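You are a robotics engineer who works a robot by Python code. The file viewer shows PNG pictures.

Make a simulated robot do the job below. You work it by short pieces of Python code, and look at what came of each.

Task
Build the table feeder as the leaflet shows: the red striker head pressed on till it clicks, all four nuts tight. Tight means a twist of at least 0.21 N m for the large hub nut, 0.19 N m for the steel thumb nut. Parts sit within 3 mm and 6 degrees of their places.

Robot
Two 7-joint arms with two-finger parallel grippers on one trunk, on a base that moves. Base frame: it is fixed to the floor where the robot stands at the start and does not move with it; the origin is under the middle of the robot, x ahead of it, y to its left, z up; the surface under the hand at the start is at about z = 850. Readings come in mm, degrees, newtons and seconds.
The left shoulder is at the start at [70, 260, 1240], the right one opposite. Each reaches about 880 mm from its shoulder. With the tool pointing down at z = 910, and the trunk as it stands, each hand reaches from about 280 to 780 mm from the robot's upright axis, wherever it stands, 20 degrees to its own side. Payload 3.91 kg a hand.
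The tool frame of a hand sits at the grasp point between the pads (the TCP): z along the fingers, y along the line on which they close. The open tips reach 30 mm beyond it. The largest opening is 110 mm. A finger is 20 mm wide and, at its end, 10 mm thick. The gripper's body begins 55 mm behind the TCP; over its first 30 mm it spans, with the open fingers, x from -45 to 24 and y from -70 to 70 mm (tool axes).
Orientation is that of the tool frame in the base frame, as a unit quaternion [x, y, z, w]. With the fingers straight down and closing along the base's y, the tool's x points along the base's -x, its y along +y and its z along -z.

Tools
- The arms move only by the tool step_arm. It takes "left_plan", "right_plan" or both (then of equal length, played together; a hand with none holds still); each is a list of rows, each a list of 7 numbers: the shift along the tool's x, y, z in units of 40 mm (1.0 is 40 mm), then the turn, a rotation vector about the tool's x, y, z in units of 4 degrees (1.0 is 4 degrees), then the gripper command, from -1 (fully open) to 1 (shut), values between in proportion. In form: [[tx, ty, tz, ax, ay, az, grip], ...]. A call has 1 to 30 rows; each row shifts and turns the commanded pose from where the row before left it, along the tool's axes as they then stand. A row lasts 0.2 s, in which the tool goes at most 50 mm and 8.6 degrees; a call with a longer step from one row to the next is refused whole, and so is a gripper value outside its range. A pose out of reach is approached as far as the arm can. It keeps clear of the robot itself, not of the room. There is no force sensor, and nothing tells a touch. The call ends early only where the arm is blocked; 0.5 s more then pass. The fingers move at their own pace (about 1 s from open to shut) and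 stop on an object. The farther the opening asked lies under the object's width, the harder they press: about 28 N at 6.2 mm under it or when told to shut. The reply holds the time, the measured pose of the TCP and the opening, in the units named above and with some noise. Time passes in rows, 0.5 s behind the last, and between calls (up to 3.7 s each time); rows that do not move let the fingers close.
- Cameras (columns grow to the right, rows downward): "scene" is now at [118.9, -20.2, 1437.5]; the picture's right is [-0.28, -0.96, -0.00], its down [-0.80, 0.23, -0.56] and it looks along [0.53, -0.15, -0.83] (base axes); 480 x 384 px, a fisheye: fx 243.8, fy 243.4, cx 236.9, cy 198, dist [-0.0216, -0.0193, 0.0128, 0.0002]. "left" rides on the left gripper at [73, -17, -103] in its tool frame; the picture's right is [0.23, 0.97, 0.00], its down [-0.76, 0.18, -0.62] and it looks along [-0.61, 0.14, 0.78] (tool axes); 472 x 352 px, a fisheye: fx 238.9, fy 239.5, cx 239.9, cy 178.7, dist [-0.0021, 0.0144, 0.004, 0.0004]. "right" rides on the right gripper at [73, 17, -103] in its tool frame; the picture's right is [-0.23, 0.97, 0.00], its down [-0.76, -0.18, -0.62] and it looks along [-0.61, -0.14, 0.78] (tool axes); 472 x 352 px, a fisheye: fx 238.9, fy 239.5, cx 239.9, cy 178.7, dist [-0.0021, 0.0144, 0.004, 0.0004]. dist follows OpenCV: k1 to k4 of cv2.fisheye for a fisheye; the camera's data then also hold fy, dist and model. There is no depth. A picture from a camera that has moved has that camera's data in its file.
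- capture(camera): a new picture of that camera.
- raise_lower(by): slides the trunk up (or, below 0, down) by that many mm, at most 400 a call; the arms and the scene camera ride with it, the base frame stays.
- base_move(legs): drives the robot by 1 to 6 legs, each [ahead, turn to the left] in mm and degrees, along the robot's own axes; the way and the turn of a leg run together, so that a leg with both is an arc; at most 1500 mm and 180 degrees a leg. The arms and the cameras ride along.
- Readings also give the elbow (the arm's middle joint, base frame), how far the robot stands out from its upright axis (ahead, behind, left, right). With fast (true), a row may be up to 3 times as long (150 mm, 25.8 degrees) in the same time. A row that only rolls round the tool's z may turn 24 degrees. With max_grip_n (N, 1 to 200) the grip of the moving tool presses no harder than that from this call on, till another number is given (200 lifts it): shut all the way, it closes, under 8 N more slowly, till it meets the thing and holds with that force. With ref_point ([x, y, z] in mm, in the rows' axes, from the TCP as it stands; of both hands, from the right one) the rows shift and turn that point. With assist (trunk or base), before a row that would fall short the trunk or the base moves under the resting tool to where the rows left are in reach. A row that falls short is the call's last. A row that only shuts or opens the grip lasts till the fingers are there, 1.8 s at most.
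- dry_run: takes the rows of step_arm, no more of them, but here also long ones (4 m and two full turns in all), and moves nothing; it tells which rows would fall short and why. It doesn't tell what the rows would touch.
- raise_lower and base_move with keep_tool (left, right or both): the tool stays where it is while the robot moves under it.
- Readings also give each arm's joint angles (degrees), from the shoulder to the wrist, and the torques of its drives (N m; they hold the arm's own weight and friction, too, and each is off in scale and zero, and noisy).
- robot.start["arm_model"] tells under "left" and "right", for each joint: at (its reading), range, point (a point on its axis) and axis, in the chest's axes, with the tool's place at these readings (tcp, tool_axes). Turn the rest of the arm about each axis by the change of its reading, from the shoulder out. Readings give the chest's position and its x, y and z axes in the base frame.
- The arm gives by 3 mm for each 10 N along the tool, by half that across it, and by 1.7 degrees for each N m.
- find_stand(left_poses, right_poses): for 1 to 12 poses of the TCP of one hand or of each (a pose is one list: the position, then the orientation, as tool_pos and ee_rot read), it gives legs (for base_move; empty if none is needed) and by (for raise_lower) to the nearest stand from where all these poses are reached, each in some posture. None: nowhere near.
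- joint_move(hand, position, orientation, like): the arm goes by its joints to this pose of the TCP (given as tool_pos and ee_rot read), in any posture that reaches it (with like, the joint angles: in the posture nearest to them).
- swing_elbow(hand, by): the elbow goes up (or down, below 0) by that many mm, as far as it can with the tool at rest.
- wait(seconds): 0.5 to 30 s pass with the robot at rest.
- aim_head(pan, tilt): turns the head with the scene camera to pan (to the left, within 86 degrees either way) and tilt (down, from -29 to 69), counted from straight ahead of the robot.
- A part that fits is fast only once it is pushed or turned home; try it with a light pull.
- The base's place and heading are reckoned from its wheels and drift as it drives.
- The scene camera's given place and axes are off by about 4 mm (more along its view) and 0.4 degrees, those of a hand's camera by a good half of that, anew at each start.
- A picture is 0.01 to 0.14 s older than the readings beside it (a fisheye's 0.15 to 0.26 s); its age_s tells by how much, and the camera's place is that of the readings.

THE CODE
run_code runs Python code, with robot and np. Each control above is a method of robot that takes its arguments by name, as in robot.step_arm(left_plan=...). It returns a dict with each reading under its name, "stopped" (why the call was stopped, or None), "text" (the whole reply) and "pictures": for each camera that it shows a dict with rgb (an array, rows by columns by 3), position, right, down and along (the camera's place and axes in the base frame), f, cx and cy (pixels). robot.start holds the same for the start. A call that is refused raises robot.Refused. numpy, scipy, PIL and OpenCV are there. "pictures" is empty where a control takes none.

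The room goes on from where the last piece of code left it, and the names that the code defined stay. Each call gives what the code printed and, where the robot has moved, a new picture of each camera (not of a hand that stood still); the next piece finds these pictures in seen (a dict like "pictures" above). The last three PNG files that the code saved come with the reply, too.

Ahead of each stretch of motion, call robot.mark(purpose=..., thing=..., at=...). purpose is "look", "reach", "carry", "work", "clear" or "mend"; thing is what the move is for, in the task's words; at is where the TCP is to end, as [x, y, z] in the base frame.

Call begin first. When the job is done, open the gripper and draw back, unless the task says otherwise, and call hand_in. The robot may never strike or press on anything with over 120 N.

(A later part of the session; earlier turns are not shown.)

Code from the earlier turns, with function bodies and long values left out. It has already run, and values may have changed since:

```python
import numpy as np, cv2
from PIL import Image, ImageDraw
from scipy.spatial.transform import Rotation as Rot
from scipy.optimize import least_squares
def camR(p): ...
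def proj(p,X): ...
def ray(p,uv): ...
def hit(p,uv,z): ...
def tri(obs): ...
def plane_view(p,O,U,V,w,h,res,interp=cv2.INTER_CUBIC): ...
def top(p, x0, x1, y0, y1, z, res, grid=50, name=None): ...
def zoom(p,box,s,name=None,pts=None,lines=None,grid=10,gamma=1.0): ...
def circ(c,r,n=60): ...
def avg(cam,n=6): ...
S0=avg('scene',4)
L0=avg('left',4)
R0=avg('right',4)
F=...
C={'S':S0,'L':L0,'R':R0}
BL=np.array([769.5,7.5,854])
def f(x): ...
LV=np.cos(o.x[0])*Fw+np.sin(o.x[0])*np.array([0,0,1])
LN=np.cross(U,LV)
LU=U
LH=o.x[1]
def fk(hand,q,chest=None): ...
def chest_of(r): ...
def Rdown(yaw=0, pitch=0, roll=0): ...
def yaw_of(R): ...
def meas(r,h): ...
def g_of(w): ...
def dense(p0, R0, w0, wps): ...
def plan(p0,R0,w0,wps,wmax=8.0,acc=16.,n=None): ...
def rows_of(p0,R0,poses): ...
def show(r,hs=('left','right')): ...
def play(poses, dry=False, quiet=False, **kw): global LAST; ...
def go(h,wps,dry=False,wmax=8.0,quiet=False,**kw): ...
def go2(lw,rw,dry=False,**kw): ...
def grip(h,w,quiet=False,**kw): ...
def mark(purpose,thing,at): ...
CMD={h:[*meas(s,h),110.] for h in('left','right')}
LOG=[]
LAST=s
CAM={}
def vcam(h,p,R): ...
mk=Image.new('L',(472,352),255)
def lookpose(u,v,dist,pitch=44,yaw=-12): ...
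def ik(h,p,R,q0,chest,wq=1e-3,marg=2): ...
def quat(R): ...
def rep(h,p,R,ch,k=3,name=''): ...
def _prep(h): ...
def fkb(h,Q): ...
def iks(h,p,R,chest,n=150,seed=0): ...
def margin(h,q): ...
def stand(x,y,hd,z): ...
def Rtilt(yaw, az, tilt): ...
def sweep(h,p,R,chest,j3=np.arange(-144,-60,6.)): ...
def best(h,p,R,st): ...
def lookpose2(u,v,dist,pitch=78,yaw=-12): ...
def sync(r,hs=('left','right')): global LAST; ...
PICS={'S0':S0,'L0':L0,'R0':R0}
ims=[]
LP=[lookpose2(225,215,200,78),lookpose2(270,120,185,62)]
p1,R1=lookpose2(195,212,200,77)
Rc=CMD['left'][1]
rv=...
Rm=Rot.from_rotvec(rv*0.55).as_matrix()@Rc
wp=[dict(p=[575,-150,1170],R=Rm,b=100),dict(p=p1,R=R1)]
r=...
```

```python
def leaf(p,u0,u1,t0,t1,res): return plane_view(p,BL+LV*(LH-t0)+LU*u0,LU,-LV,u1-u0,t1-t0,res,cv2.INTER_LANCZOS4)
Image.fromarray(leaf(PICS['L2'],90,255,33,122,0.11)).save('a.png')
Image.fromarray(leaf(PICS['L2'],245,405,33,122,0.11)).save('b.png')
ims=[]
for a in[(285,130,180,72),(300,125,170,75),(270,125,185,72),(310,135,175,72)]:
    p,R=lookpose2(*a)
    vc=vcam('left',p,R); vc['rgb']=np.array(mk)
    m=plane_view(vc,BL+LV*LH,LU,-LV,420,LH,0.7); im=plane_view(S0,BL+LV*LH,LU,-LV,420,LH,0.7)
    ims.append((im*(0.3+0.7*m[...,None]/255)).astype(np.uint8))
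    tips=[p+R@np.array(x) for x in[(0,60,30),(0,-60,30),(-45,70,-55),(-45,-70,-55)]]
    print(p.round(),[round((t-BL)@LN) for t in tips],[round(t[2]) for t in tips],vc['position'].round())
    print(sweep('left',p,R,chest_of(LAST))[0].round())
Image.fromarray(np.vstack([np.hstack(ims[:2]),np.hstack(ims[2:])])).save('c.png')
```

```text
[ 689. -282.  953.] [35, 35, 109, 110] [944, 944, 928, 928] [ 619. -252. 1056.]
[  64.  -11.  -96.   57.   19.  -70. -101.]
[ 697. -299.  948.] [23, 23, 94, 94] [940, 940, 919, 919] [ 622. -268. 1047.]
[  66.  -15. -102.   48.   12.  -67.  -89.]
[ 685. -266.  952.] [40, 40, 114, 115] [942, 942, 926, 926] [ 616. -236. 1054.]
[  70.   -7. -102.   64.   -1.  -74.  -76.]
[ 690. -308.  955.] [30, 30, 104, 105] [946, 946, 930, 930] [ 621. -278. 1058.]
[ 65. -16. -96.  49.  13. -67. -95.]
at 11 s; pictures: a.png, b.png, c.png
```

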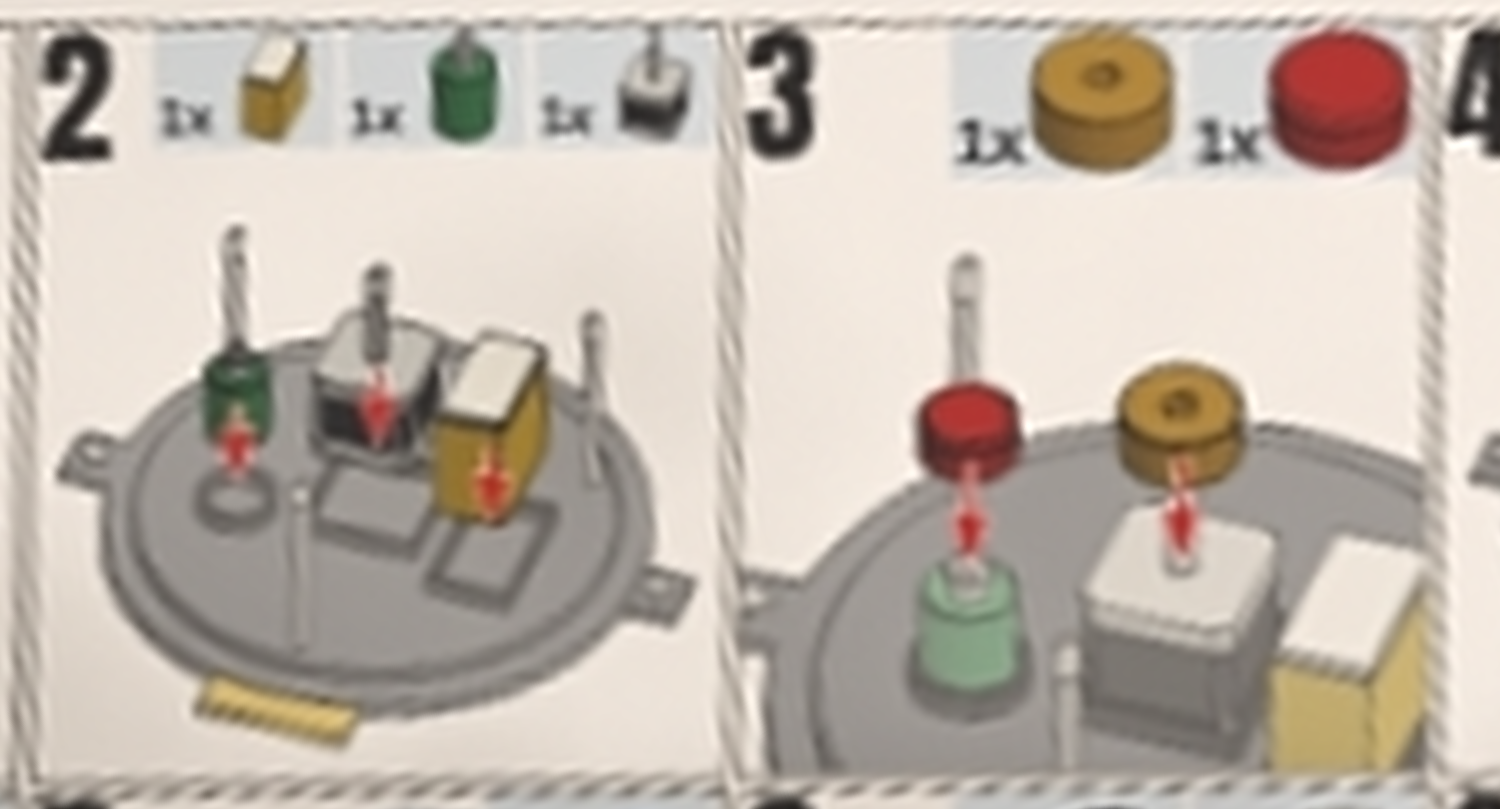

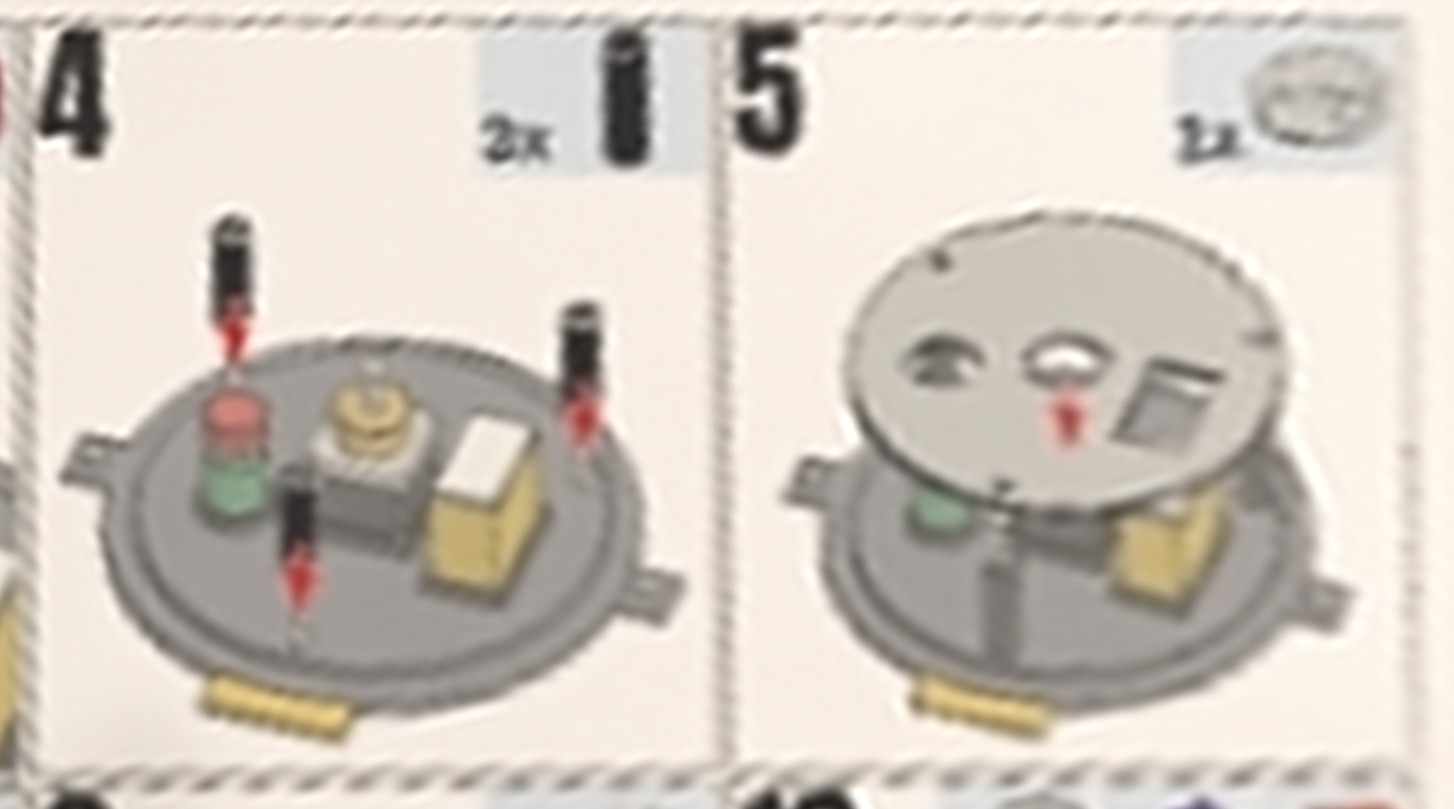

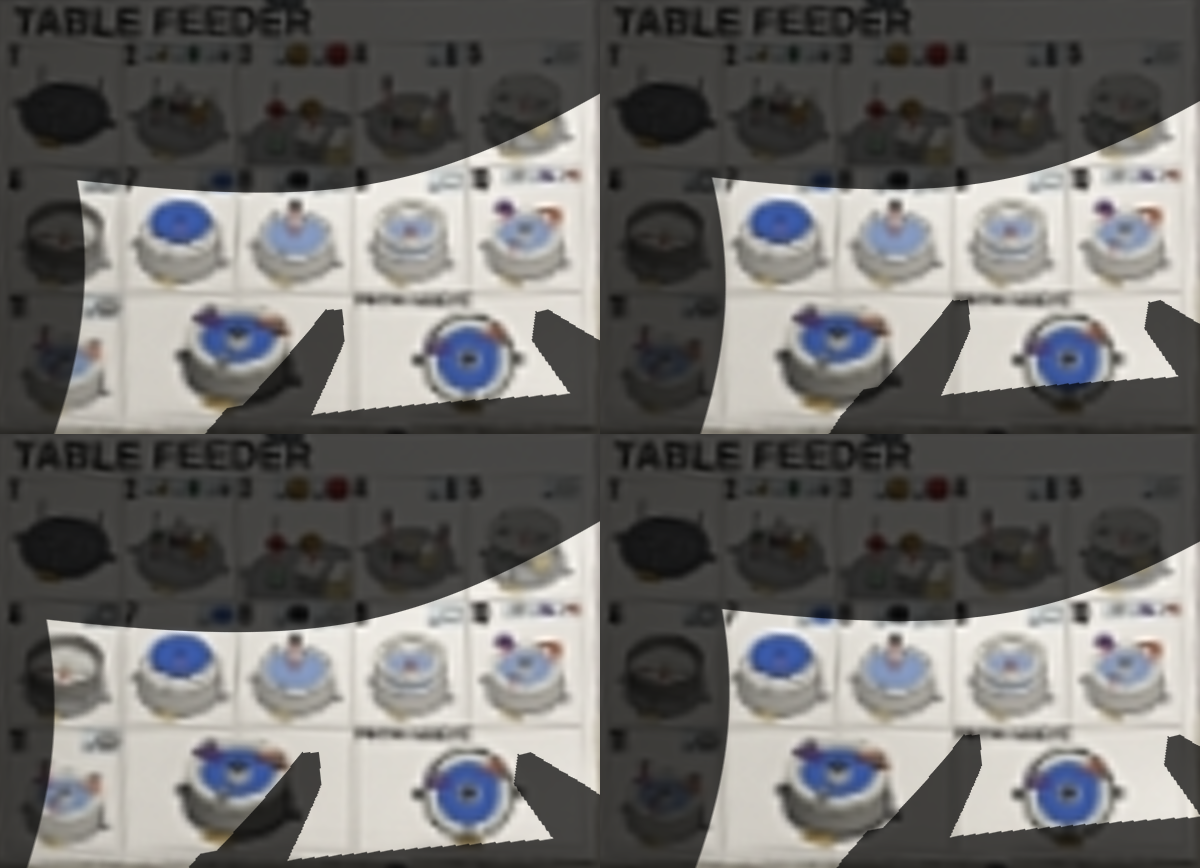

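```python
p2,R2=lookpose2(292,152,182,64)
print(p2,[round((p2+R2@np.array(x)-BL)@LN) for x in[(0,60,30),(0,-60,30),(-45,70,-55)]],p2-190*R2[:,2])
r=go('left',dict(p=p2,R=R2),dry=True)
if 'every row' in r['text']:
    mark('look','leaflet',p2); r=go('left',dict(p=p2,R=R2))
    PICS['L3']=avg('left',6)
    Image.fromarray(leaf(PICS['L3'],60,420,110,304,0.24)).save('a.png')
    Image.fromarray(leaf(PICS['L3'],240,410,115,290,0.14)).save('b.png')
```

```text
[ 681.70175817 -287.86405883  964.17067431] [45, 45, 127] [ 514.66264258 -252.35879876 1047.4611922 ]
6 rows: every row is in reach
t 12.3 stopped None chest [29.1, -4.1, 1238.9]
left [ 680.9 -287.6  962.2] err [-0.8  0.3 -2. ] [-0.13 -0.27  0.02] yaw 168.0 w 110.2 
   q [71.1, -11.2, -91.0, 58.7, -22.3, -70.8, -66.9] tq [20.37, -4.66, 6.91, 2.86, 1.22, -0.23, -0.1] elb [468.7, 45.1, 1121.3]
at 12 s; pictures: scene, left, a.png, b.png
```

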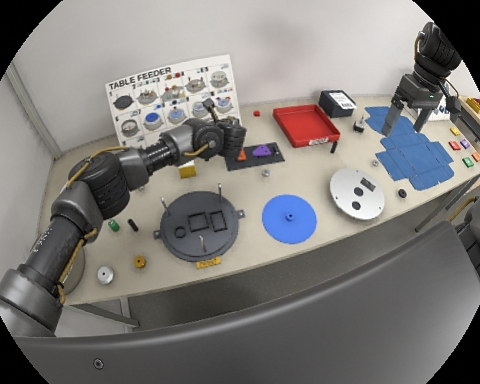

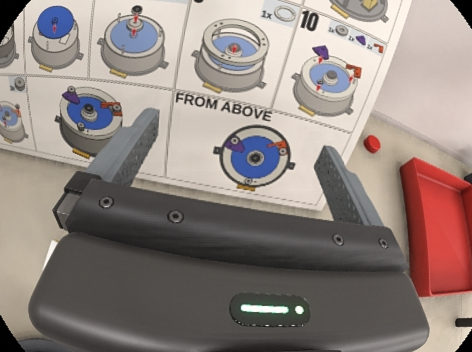

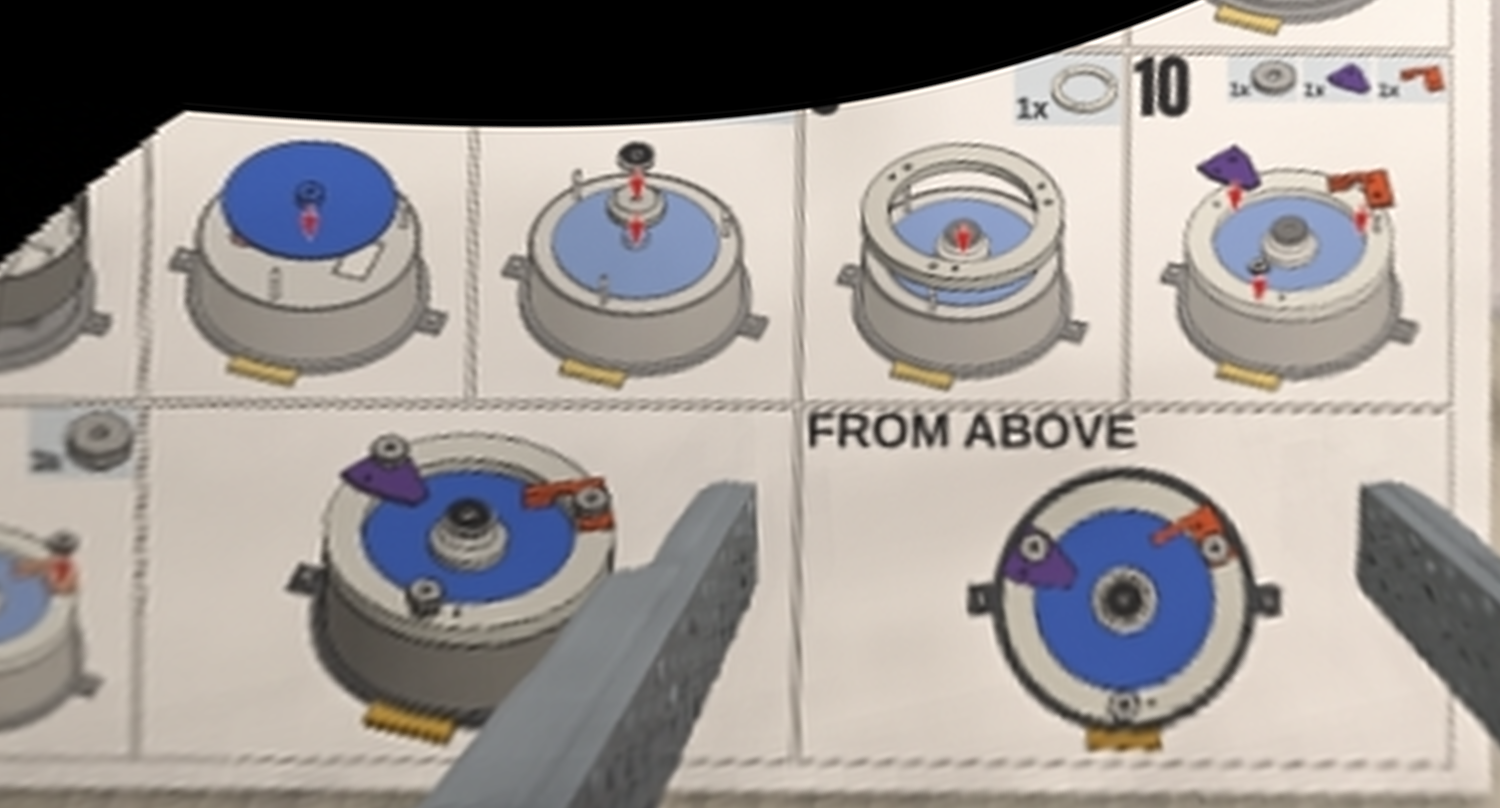

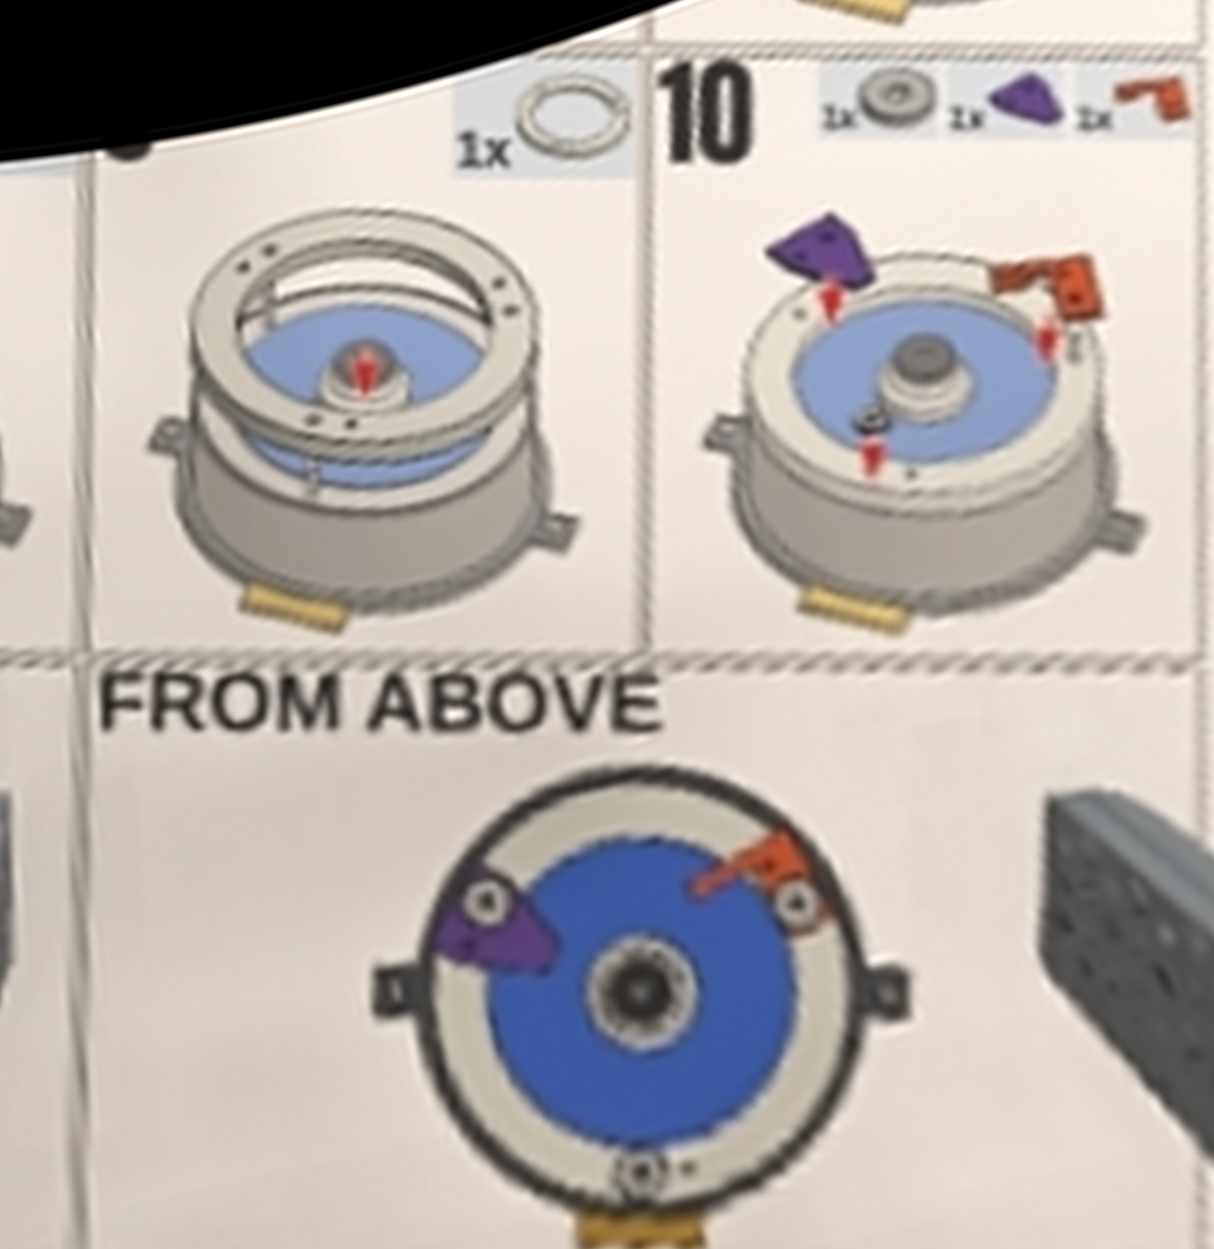

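```python
def tcam(h,p=None):
    o=dict(p if p is not None else PICS['L3']); o['position']=CAM[h][0].copy(); o['right'],o['down'],o['along']=CAM[h][1].T; return o
NOM={}
for h,sg in(('left',-1),('right',1)):
    al=np.array([-0.607,-sg*0.1414,0.782]); al/=np.linalg.norm(al); rt=np.array([-sg*0.2269,0.9739,0]); rt-=al*(rt@al); rt/=np.linalg.norm(rt)
    NOM[h]=(np.array([73.,sg*17,-103]),np.stack([rt,np.cross(al,rt),al],1))
for i,k in((0,'L1'),(2,'L2'),(3,'L3')):
    pass
print([l.get('time_s') for l in LOG])
for r_,k in((LOG[0],'L1'),(LOG[2],'L2'),(LOG[3],'L3')):
    tp,tR=meas(r_,'left'); p=PICS[k]; print(k,(tR.T@(p['position']-tp)).round(1),np.degrees(Rot.from_matrix(tR.T@camR(p)@NOM['left'][1].T).as_rotvec()).round(2), (fk('left',r_['left_joint angles'],chest_of(r_))[0]-tp).round(1))
for (tp,tR),k in(((p1,R1),'L2'),((p2,R2),'L3')):
    p=PICS[k]; print('cmd',k,(tR.T@(p['position']-tp)).round(1),np.degrees(Rot.from_matrix(tR.T@camR(p)@NOM['left'][1].T).as_rotvec()).round(2))
CAM=dict(NOM)
t=tcam('left',PICS['L3'])
ln=[[(x,y,z) for x,z in[(10,-40),(10,0),(10,30),(-10,30),(-10,0),(-10,-40)]] for y in(55,-55)]
a=zoom(t,(80,95,180,195),7,lines=ln,gamma=0.7); b=zoom(t,(295,130,395,230),7,lines=ln,gamma=0.7)
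Image.fromarray(np.hstack([a,b])).save('a.png')
a=zoom(PICS['L1'],(215,100,265,140),12); b=zoom(PICS['S1'],(165,150,215,190),12)
Image.fromarray(np.hstack([a,b])).save('b.png')
zoom(PICS['S1'],(120,70,270,170),9,'c.png')
```

```text
[1.7, 6.3, 10.5, 12.3]
L1 [  74.6  -18.1 -103.5] [-0.02 -0.05  0.18] [-1.   0.5 -0.8]
L2 [  73.2  -17.3 -103.7] [-0.43 -0.01  0.03] [-1.1 -0.2 -0.8]
L3 [  75.   -16.6 -103.8] [ 0.09 -0.14  0.03] [-0.9 -0.2  0. ]
cmd L2 [  73.6  -17.3 -102.8] [-0.   -0.1   0.24]
cmd L3 [  72.3  -16.8 -104.1] [ 0.08  0.15 -0.04]
at 12 s; pictures: a.png, b.png, c.png
```

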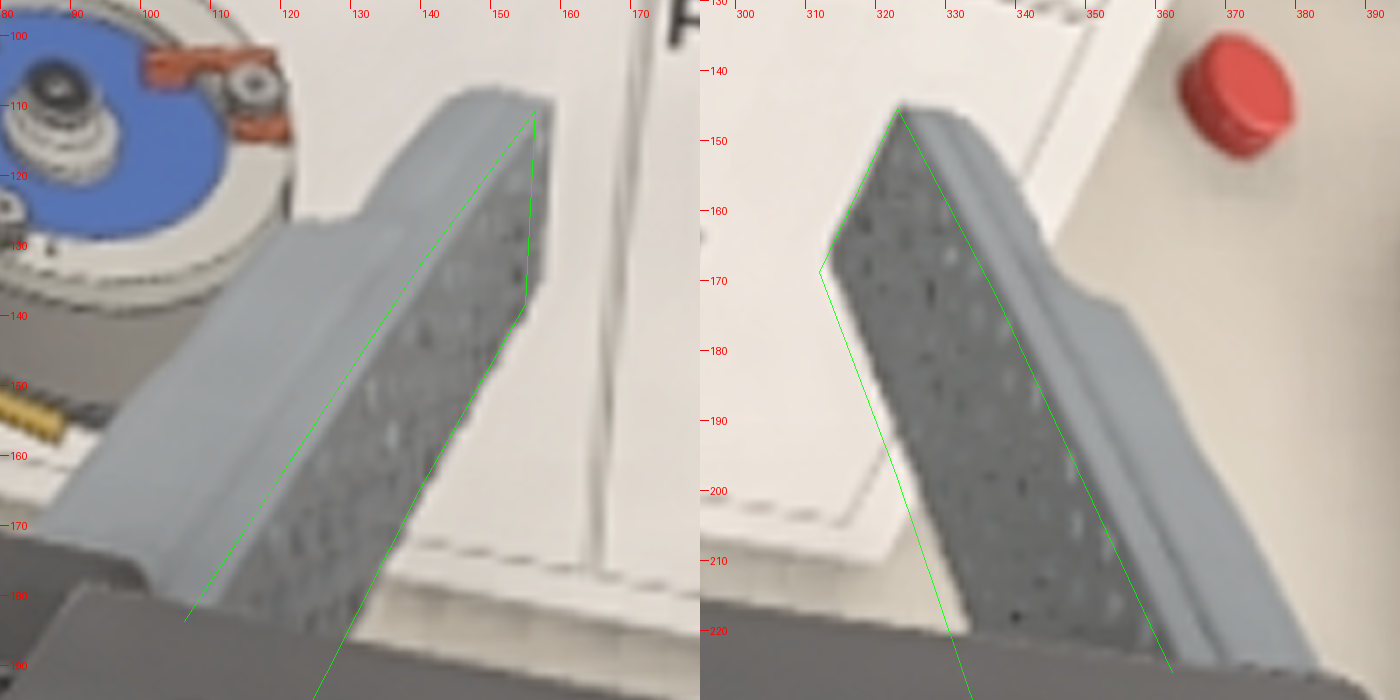

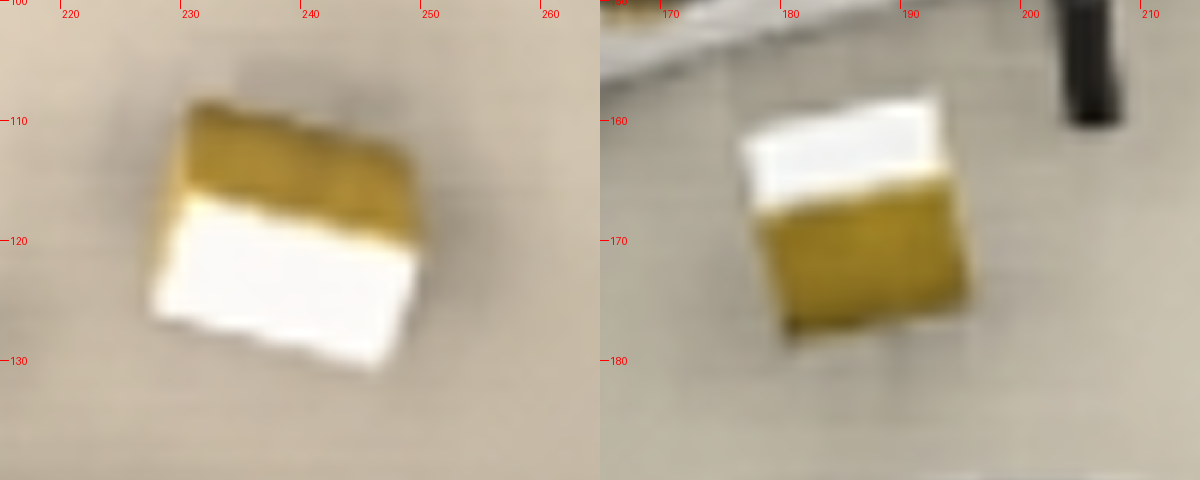

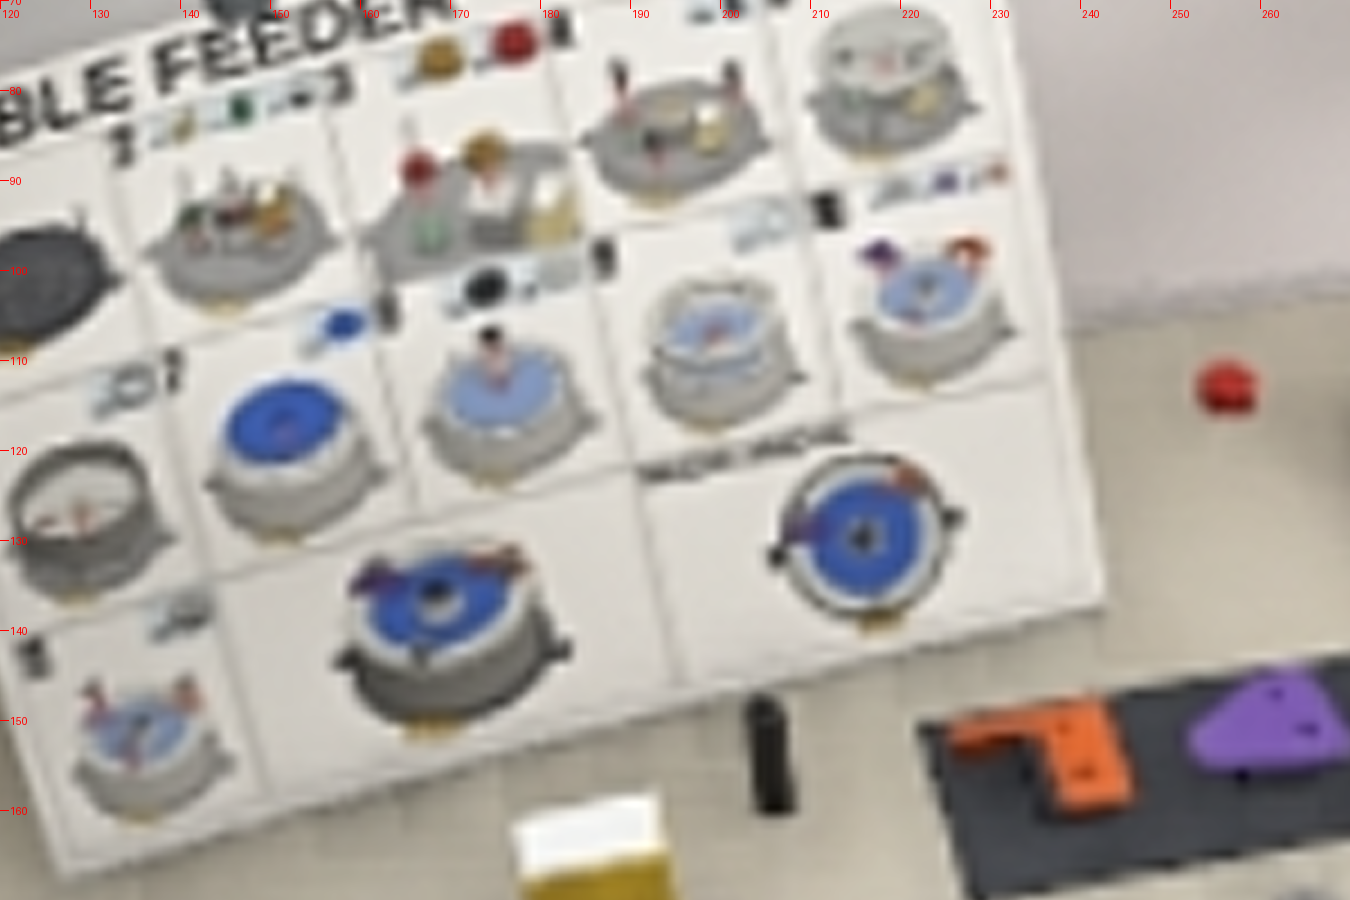

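```python
lib4=r'''
from scipy.ndimage import map_coordinates, gaussian_filter
def seg(a,b,n=8,t0=0.12,t1=0.88):
    a=np.array(a,float);b=np.array(b,float); t=np.linspace(t0,t1,n)[:,None]; d=(b-a)/np.linalg.norm(b-a)
    return a+(b-a)*t,np.tile(d,(n,1))
def arc(c,r,a0=0,a1=360,n=24,R=None):
    t=np.radians(np.linspace(a0,a1,n,endpoint=(a1-a0)<360)); P=r*np.stack([np.cos(t),np.sin(t),0*t],1); T=np.stack([-np.sin(t),np.cos(t),0*t],1)
    if R is not None: P=P@R.T; T=T@R.T
    return np.array(c,float)+P,T
def azim(p,c):
    d=np.asarray(p['position'])[:2]-np.array(c[:2]); return np.degrees(np.arctan2(d[1],d[0]))
def sil(p,c,r,z0,z1,n=6,sides=(1,-1)):
    d=np.asarray(p['position'])[:2]-np.array(c[:2]); a=np.arctan2(d[1],d[0]); b=np.arccos(min(1,r/np.linalg.norm(d)))
    return [seg([c[0]+r*np.cos(a+s*b),c[1]+r*np.sin(a+s*b),z0],[c[0]+r*np.cos(a+s*b),c[1]+r*np.sin(a+s*b),z1],n) for s in sides]
def _img(p):
    if '_f' not in p or p['_f'][0] is not p['rgb']:
        p['_f']=(p['rgb'],gaussian_filter(p['rgb'].astype(float),(0.5,0.5,0)))
    return p['_f'][1]
def findedge(p,uv,nrm,sr,thr=4):
    im=_img(p); ts=np.arange(-sr-0.5,sr+0.51,0.25); Q=uv[:,None]+ts[None,:,None]*nrm[:,None]
    v=np.stack([map_coordinates(im[...,c],[Q[...,1],Q[...,0]],order=3,mode='nearest',prefilter=False) for c in range(3)],-1)
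    g=np.linalg.norm(v[:,4:]-v[:,:-4],axis=-1)/np.sqrt(3); tt=ts[2:-2]
    pk=np.zeros_like(g,bool); pk[:,1:-1]=(g[:,1:-1]>=g[:,:-2])&(g[:,1:-1]>g[:,2:])
    sc=np.where(pk,g*np.exp(-0.5*(tt/(0.7*sr))**2),0); i=np.clip(sc.argmax(1),1,len(tt)-2); k=np.arange(len(i))
    a,b,c=g[k,i-1],g[k,i],g[k,i+1]; off=0.25*0.5*(a-c)/np.minimum(a-2*b+c,-1e-6)
    ok=(sc[k,i]>0)&(b>thr)&(uv[:,0]>2)&(uv[:,1]>2)&(uv[:,0]<im.shape[1]-3)&(uv[:,1]<im.shape[0]-3)
    if p.get('mask') is not None:
        ok&=p['mask'][np.clip(uv[:,1].round().astype(int),0,im.shape[0]-1),np.clip(uv[:,0].round().astype(int),0,im.shape[1]-1)]>0
    return uv+(tt[i]+np.clip(off,-.25,.25))[:,None]*nrm,ok
def efit(model,x0,pics,srs=(4,2.5,1.5,1.5),prior=None,camf=None,name=None,thr=4,sig=None,verbose=True,pad=12,size=700):
    x=np.array(x0,float); camf=camf or (lambda x,p,i:p)
    def pts(x,i):
        p=camf(x,pics[i],i); E=model(x,p,i); return p,np.vstack([e[0] for e in E]),np.vstack([e[1] for e in E])
    for sr in srs:
        obs=[]
        for i in range(len(pics)):
            p,P,T=pts(x,i); uv=proj(p,P); d=proj(p,P+0.1*T)-uv; d/=np.linalg.norm(d,axis=1)[:,None]; n=np.stack([-d[:,1],d[:,0]],1)
            e,ok=findedge(pics[i],uv,n,sr,thr); obs.append((e,n,ok))
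        def res(x):
            r=[]
            for i,(e,n,ok) in enumerate(obs):
                p,P,T=pts(x,i); r.append((((proj(p,P)-e)*n).sum(1))[ok])
            if sig is not None: r.append(0.3*(x-np.array(x0))/np.array(sig))
            if prior is not None: r.append(0.3*np.atleast_1d(prior(x)))
            return np.concatenate(r)
        o=least_squares(res,x,loss='cauchy' if sr<3 else 'soft_l1',f_scale=0.5); x=o.x
    try: sd=np.sqrt(np.diag(np.linalg.inv(o.jac.T@o.jac)))*0.4
    except Exception: sd=x*0
    if verbose: print('fit',x.round(2),'sd',sd.round(2),'n',[int(k[2].sum()) for k in obs],'mad %.2f'%np.median(np.abs(o.fun)))
    if name:
        ims=[]
        for i,(e,n,ok) in enumerate(obs):
            p,P,T=pts(x,i); uv=proj(p,P); lo=np.maximum(uv.min(0)-pad,-5); hi=np.minimum(uv.max(0)+pad,[485,390]); c=(lo+hi)/2; hw=(hi-lo).max()/2; sc=size/(2*hw); lo=c-hw
            im=zoom(p,(lo[0],lo[1],lo[0]+2*hw+1,lo[1]+2*hw+1),sc,gamma=0.75).crop((0,0,size,size)); d=ImageDraw.Draw(im)
            for q,o_,w in zip((uv-lo)*sc,ok,(e-lo)*sc):
                d.ellipse([q[0]-1.5,q[1]-1.5,q[0]+1.5,q[1]+1.5],fill=(0,255,0) if o_ else (255,0,0))
                if o_: d.line([tuple(q),tuple(w)],fill=(255,0,255))
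            ims.append(np.array(im))
        Image.fromarray(np.hstack(ims)).save(name)
    return x
def setcam(p,pos,M):
    o=dict(p); o['position']=np.array(pos,float); o['right'],o['down'],o['along']=M.T; return o
'''
open('lib4.py','w').write(lib4); exec(lib4)
for c,k in(('right','R1'),('scene','S1')):
    q=robot.capture(camera=c)['pictures'][c]; print(c,q['position'],PICS[k]['position'],q['along'],PICS[k]['along'])
print(LAST['right_tool_pos'],LOG[0]['right_tool_pos'],LOG[1]['right_tool_pos'],LOG[2]['right_tool_pos'])
def fingers(w,zs=(-25,29)):
    E=[]
    for sg in(1,-1):
        y=sg*w/2; E+= [seg((-10,y,zs[0]),(-10,y,30),14,0.05,0.93),seg((-10,y,30),(10,y,30),10),seg((10,y,30),(10,y+sg*5,30),4,0.25,0.9)]
    return E
def camx(h):
    return lambda x,p,i: setcam(p,NOM[h][0]+x[:3],Rot.from_rotvec(np.radians(x[3:6])).as_matrix()@NOM[h][1])
xl=efit(lambda x,p,i:fingers(110.2),np.zeros(6),[PICS['L3'],PICS['L2']],camf=camx('left'),sig=[2,2,2,.25,.25,.25],name='a.png')
xr=efit(lambda x,p,i:fingers(110.0),np.zeros(6),[PICS['R0'],PICS['R1']],camf=camx('right'),sig=[2,2,2,.25,.25,.25],name='b.png')
```

```text
right [ 196.4 -505.  1293. ] [ 196.  -505.3 1292.9] [ 0.5509 -0.291  -0.7822] [ 0.5512 -0.2907 -0.7821]
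scene [ 139.3  -53.5 1437.4] [ 138.9  -53.9 1437.5] [ 0.4779 -0.2842 -0.8311] [ 0.4782 -0.284  -0.831 ]
[262.9, -540.9, 1190.2] [262.5, -541.2, 1190.1] [262.9, -540.7, 1190.2] [262.9, -541.0, 1190.1]
fit [-2.06 -1.17 -3.32  0.02  0.73 -0.12] sd [0.48 0.47 0.35 0.13 0.23 0.12] n [54, 54] mad 0.14
fit [ 1.04 -3.27  4.62 -0.46  0.16 -0.65] sd [0.36 0.49 0.29 0.13 0.19 0.14] n [55, 52] mad 0.15
at 12 s; pictures: a.png, b.png
```

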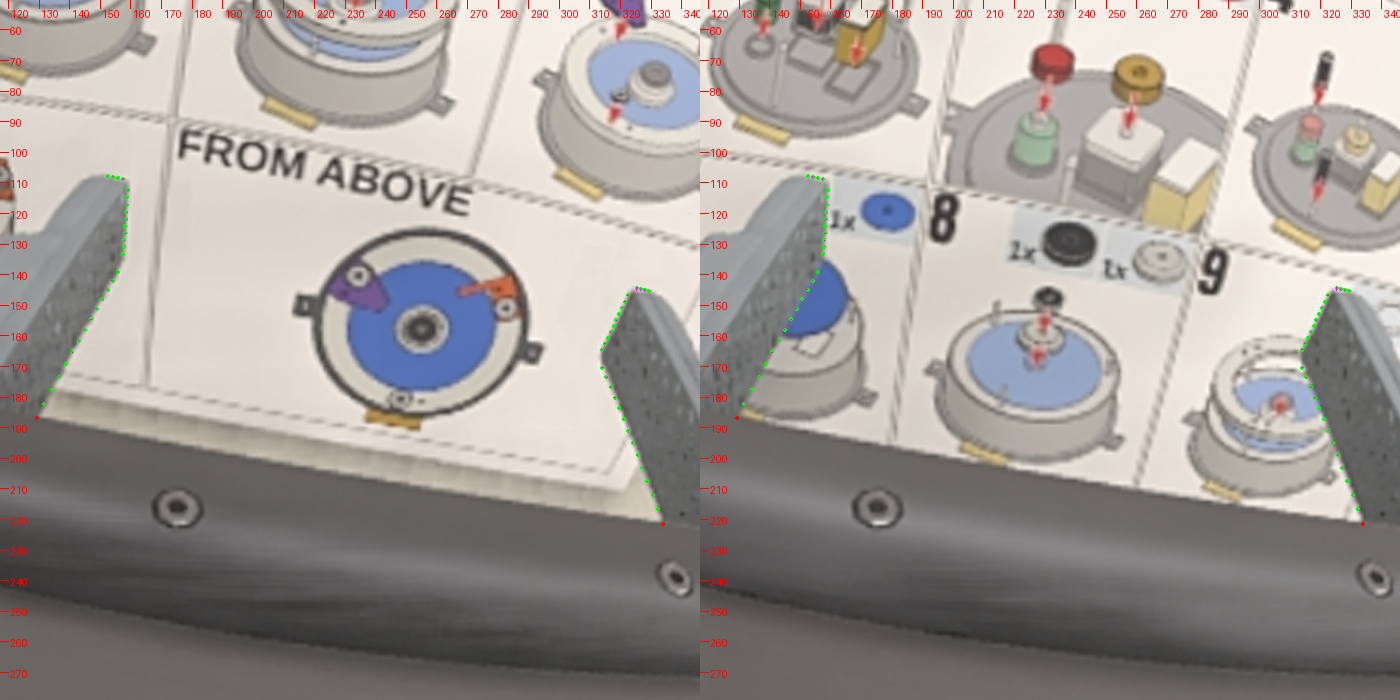

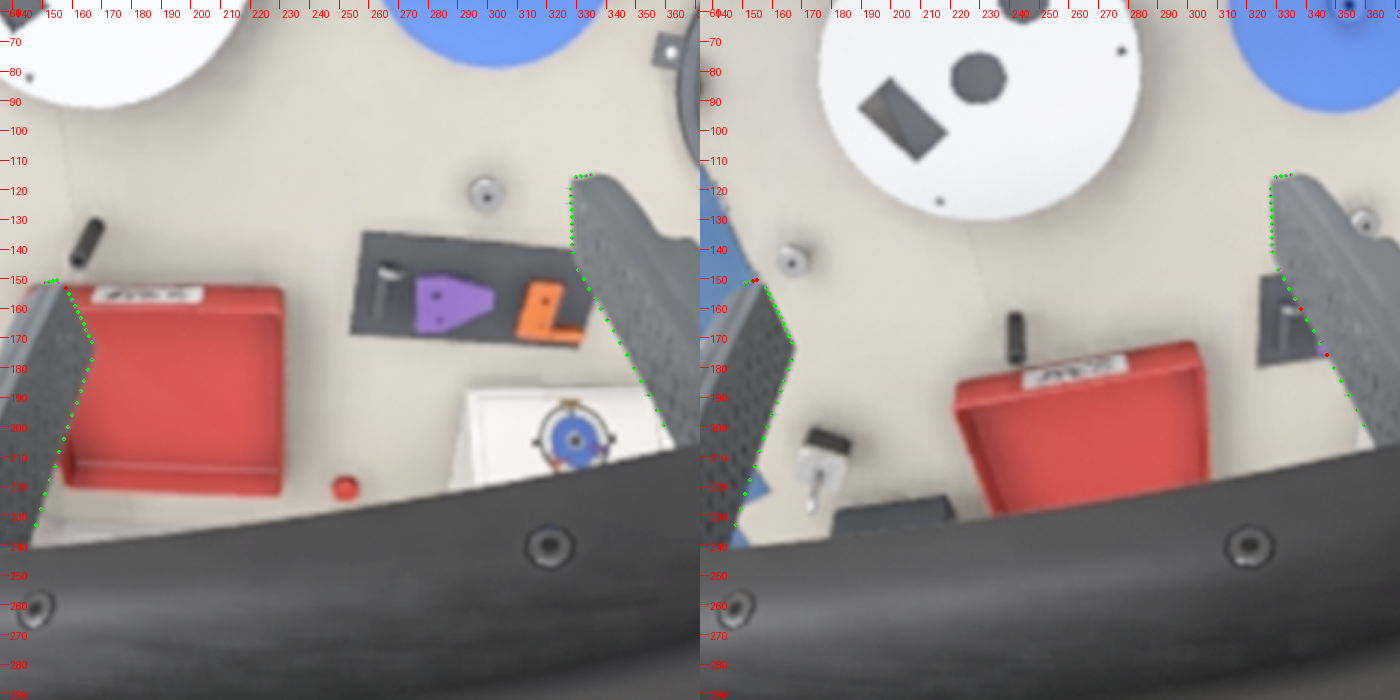

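```python
DX={'left':xl.copy(),'right':xr.copy(),'scene':np.zeros(6)}
CN={'L':'left','R':'right','S':'scene'}
for k,p in PICS.items(): p['cam']=CN[k[0]]; p['stand']=0 if k[1]=='0' else 1
def tool_of(p):
    h=p['cam']; R=camR(p)@NOM[h][1].T; return np.asarray(p['position'])-R@NOM[h][0],R
def cal(p,dx=None,drift=None):
    h=p['cam']; dx=DX[h] if dx is None else dx
    if h=='scene':
        M=camR(p); pos=p['position']+M@dx[:3]; M=M@Rot.from_rotvec(np.radians(dx[3:])).as_matrix()
    else:
        tp,tR=tool_of(p); pos=tp+tR@(NOM[h][0]+dx[:3]); M=tR@Rot.from_rotvec(np.radians(dx[3:])).as_matrix()@NOM[h][1]
    if drift is not None:
        Z=Rot.from_euler('z',drift[2],degrees=True).as_matrix(); pos=Z@pos+[drift[0],drift[1],0]; M=Z@M
    return setcam(p,pos,M)
def rect(c,z,a,b,yaw):
    Z=Rot.from_euler('z',yaw,degrees=True).as_matrix(); return [np.array([c[0],c[1],z])+Z@[sx*a/2,sy*b/2,0] for sx,sy in((1,1),(-1,1),(-1,-1),(1,-1))]
def poly(Q,n=8): return [seg(Q[i],Q[(i+1)%len(Q)],n) for i in range(len(Q))]
for nm,uvL,uvS in[('NR',(230.5,116),(194.3,164.8)),('NL',(250,120.7),(178,167.7)),('FL',(246.7,131),(176.7,161.7)),('FR',(227.5,126.2),(193.2,157.8))]:
    print(nm,tri([(cal(PICS['L1']),uvL),(cal(PICS['S1']),uvS)]))
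for k,v in F.items():
    if len(v)==3:
        X,res=tri([(cal(C[c]),uv) for c,uv in v.items()]); print(k,X.round(1),[r.tolist() for r in res])
```

```text
NR (array([ 597.18997162, -186.97150843,  919.22153831]), [array([1. , 0.4]), array([ 0.9, -0. ])])
NL (array([ 609.44528741, -141.80192807,  922.04663173]), [array([1.3, 0.6]), array([1.2, 0. ])])
FL (array([ 639.40654152, -148.95378664,  915.58004908]), [array([1.5, 0.7]), array([1.4, 0. ])])
FR (array([ 621.47532017, -194.87195492,  922.36099753]), [array([1. , 0.4]), array([ 0.9, -0. ])])
boltL [477.5  -6.2 862.9] [[0.6, 1.2], [-0.2, 0.6], [0.7, 0.8]]
boltR [ 419.3 -231.9  862.1] [[0.6, 1.2], [-0.7, 1.1], [1.0, 0.4]]
brass [423.2  68.1 871. ] [[0.8, 1.3], [-0.1, 0.7], [0.7, 0.9]]
nut2 [ 500.4 -369.2  871.6] [[0.5, 1.6], [-1.1, 1.3], [1.3, 0.6]]
leafBL [756.5   6.  864.5] [[0.9, 1.1], [0.4, 0.9], [0.4, 0.7]]
leafBR [ 672.  -397.1  862.4] [[0.1, 1.7], [-1.1, 1.0], [0.9, 0.9]]
matFL [ 651.1 -302.2  863.1] [[0.6, 1.9], [-0.9, 1.3], [1.1, 1.0]]
matFR [ 594.9 -479.5  864.9] [[0.0, 1.4], [-1.3, 1.0], [1.0, 0.5]]
matNR [ 513.  -455.   861.8] [[0.2, 1.3], [-1.2, 1.2], [1.1, 0.1]]
tipL [509.5 -57.7 956.1] [[0.7, 1.4], [-0.2, 1.0], [0.8, 0.9]]
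tipR [ 472.4 -200.3  956.5] [[0.5, 1.8], [-1.0, 1.4], [1.3, 0.8]]
tipF [367.7 -97.4 955.3] [[0.2, 1.7], [-1.1, 0.7], [1.1, 1.2]]
footL [508.1 -57.1 870.2] [[0.9, 1.4], [-0.2, 1.2], [0.9, 0.6]]
footR [ 472.  -199.8  871. ] [[0.3, 1.8], [-1.4, 1.3], [1.3, 0.6]]
footF [366.  -97.2 869.2] [[0.1, 0.8], [-0.9, 0.7], [0.6, 0.0]]
red [ 762.1 -513.7  868.7] [[0.6, 2.0], [-0.8, 1.4], [1.2, 1.2]]
sp1top [523.3  45.3 904.2] [[1.3, 2.1], [0.2, 1.0], [1.0, 1.7]]
at 12 s; pictures: none, as the robot has not moved
```

```python
for nm,uvL,uvS in[('NR',(230.5,116),(194.3,164.8)),('NL',(250,120.7),(178,167.7)),('FL',(246.7,131),(176.7,161.7)),('FR',(227.5,126.2),(193.2,157.8))]:
    print(nm,tri([(PICS['L1'],uvL),(PICS['S1'],uvS)])[0].round(1),hit(PICS['S1'],uvS,907).round(1),hit(PICS['L1'],uvL,907).round(1))
STAND=1
def snap(cam,name=None,n=3):
    p=avg(cam,n); p.pop('n'); p['cam']=cam; p['stand']=STAND; p['t']=LAST.get('time_s')
    if cam!='scene':
        p['w']=LAST[cam+'_width']; p['cmd']=list(CMD[cam]); p['read']=meas(LAST,cam)
        tp,tR=tool_of(p); print(name,'tool by cam',tp.round(2),'-cmd',(tp-CMD[cam][0]).round(2),np.degrees(Rot.from_matrix(tR@CMD[cam][1].T).as_rotvec()).round(2))
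    if name: PICS[name]=p
    return p
wp=[dict(p=[624,-168,1000],R=Rdown(180-15),w=80)]
r=go('left',wp,dry=True)
if 'every row' in r['text']:
    mark('reach','yellow block',[624,-168,915]); r=go('left',wp)
    p=snap('left','L4'); zoom(p,(0,0,472,260),3,'a.png')
```

```text
NR [ 604.5 -188.3  911.3] [ 609.3 -187.8  907. ] [ 605.6 -190.2  907. ]
NL [ 617.1 -142.5  914.2] [ 625.2 -141.3  907. ] [ 619.  -144.7  907. ]
FL [ 648.  -149.8  907.1] [ 650. -147.  907.] [ 646.4 -152.8  907. ]
FR [ 629.4 -196.4  914.3] [ 637.2 -196.8  907. ] [ 632.1 -198.6  907. ]
20 rows: left hand would fall short: row 18, 19 (row 18: joint 6 at its end (1 is at the shoulder); short by 7.0 mm and 3.0 degrees; another posture of the arm reaches the last pose; with assist the robot looks for a place from which the rows are in reach)
at 12 s; pictures: scene
```

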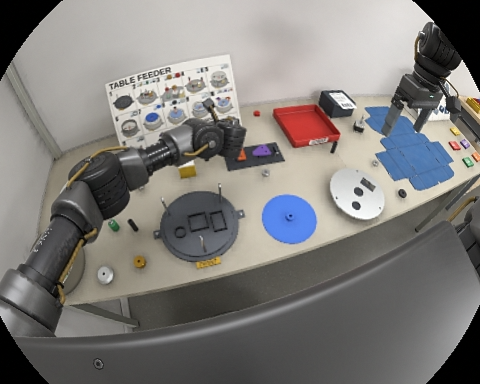

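```python
ch=chest_of(LAST)
for pit,p in((64,[682,-288,964]),(45,[665,-250,975]),(25,[645,-215,985]),(0,[624,-168,1000]),(0,[624,-168,915])):
    sol=sorted(iks('left',p,Rdown(167,-pit),ch,n=300),key=lambda q:q[2]); print(pit)
    for q in sol[::max(1,len(sol)//7)]: print('  ',q.round(),'m %.0f'%margin('left',q),'elb',fk('left',q,ch)[2][3].round())
for wp in([dict(p=[624,-168,1040],R=Rdown(165))],[dict(p=[660,-230,1080],R=Rdown(167,-40)),dict(p=[624,-168,1000],R=Rdown(165))],[dict(p=[640,-200,1020],R=Rtilt(167,-90,30)),dict(p=[624,-168,1000],R=Rdown(165))]):
    go('left',wp,dry=True)
```

```text
64
   [  88.  -23. -123.   51.  -51.  -45.  -13.] m 0 elb [ 445.  -21. 1210.]
   [  87.  -22. -121.   51.  -51.  -47.  -15.] m 1 elb [ 448.  -18. 1207.]
   [  79.  -15. -101.   55.  -41.  -62.  -41.] m 8 elb [ 469.   19. 1164.]
   [  62.  -10.  -83.   60.   12.  -71. -107.] m 13 elb [ 452.   53. 1068.]
   [  48.  -21.  -62.   53.   47.  -56. -159.] m 2 elb [ 381.    9. 1022.]
   [  47.  -23.  -56.   52.   49.  -52. -166.] m 0 elb [ 368.   -1. 1019.]
   [  47.  -23.  -56.   52.   49.  -52. -166.] m 0 elb [ 368.   -1. 1019.]
   [  47.  -23.  -56.   52.   49.  -52. -166.] m 0 elb [ 368.   -1. 1019.]
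45
   [ 103.  -23. -136.   64.  -51.  -13.    5.] m 0 elb [ 445.  -17. 1295.]
   [  97.  -18. -120.   61.  -59.  -24.   -6.] m 5 elb [ 467.    5. 1266.]
   [ 74. -10. -72.  58. -66. -63. -45.] m 13 elb [ 482.   47. 1147.]
   [  52.  -12.  -56.   70.   18.  -84. -140.] m 11 elb [ 423.   55. 1026.]
   [  56.   -9.  -53.   69.  -26.  -84. -100.] m 14 elb [ 448.   67. 1049.]
   [ 48. -23. -48.  61.  59. -74. 174.] m 0 elb [ 377.   -1. 1027.]
   [ 48. -23. -48.  61.  59. -74. 174.] m 0 elb [ 377.   -1. 1027.]
   [ 48. -23. -48.  61.  59. -74. 174.] m 0 elb [ 377.   -1. 1027.]
25
   [ 113.  -23. -147.   69.  -36.   16.   12.] m 0 elb [ 436.   -8. 1350.]
   [ 106.  -17. -130.   65.  -53.    7.   -2.] m 6 elb [ 465.   16. 1320.]
   [ 93. -11. -98.  56. -75. -17. -22.] m 9 elb [ 490.   38. 1251.]
   [  55.  -19.  -49.   62.   61. -102.  171.] m 4 elb [ 415.   15. 1055.]
   [  58.  -23.  -48.   53.   80. -100.  153.] m 0 elb [ 408.   -9. 1076.]
   [  53.  -17.  -47.   66.   48. -102. -177.] m 6 elb [ 416.   25. 1044.]
   [  49.  -18.  -28.   71.  -18. -102. -129.] m 5 elb [ 408.   33. 1027.]
   [  55.  -21.  -14.   59.  -68. -102.  -88.] m 2 elb [ 422.   15. 1065.]
0
   [ 113.  -17. -147.   62.  -36.   46.    3.] m 0 elb [ 458.   21. 1354.]
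   [ 113.  -17. -147.   62.  -36.   46.    3.] m 0 elb [ 458.   21. 1354.]
   [ 112.  -17. -144.   61.  -40.   45.    0.] m 3 elb [ 461.   23. 1349.]
   [ 109.  -15. -136.   58.  -52.   41.   -9.] m 8 elb [ 469.   27. 1334.]
   [ 104.  -14. -125.   51.  -67.   35.  -20.] m 9 elb [ 476.   28. 1311.]
   [ 101.  -14. -116.   45.  -77.   28.  -29.] m 7 elb [ 478.   25. 1292.]
   [  97.  -14. -107.   38.  -84.   19.  -36.] m 0 elb [ 477.   20. 1276.]
   [  97.  -14. -107.   38.  -84.   19.  -36.] m 0 elb [ 477.   20. 1276.]
0
   [ 102.  -18. -147.   56.  -39.   39.   -1.] m 0 elb [ 471.   13. 1286.]
   [ 100.  -17. -142.   54.  -45.   38.   -6.] m 5 elb [ 474.   16. 1277.]
   [  91.  -15. -118.   39.  -72.   22.  -31.] m 8 elb [ 477.   17. 1231.]
   [  57.  -22.  -38.   40.   71. -113.  151.] m 1 elb [ 415.   -1. 1075.]
   [  49.  -18.  -28.   59.   28. -112. -172.] m 3 elb [ 405.   29. 1028.]
   [  48.  -19.  -22.   61.   12. -112. -161.] m 3 elb [ 400.   29. 1022.]
   [  48.  -22.   -7.   59.  -25. -112. -134.] m 1 elb [ 397.   20. 1026.]
   [  50.  -23.    0.   55.  -42. -113. -121.] m 0 elb [ 402.   15. 1037.]
20 rows: every row is in reach
40 rows: every row is in reach
39 rows: every row is in reach
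at 12 s; pictures: scene
```

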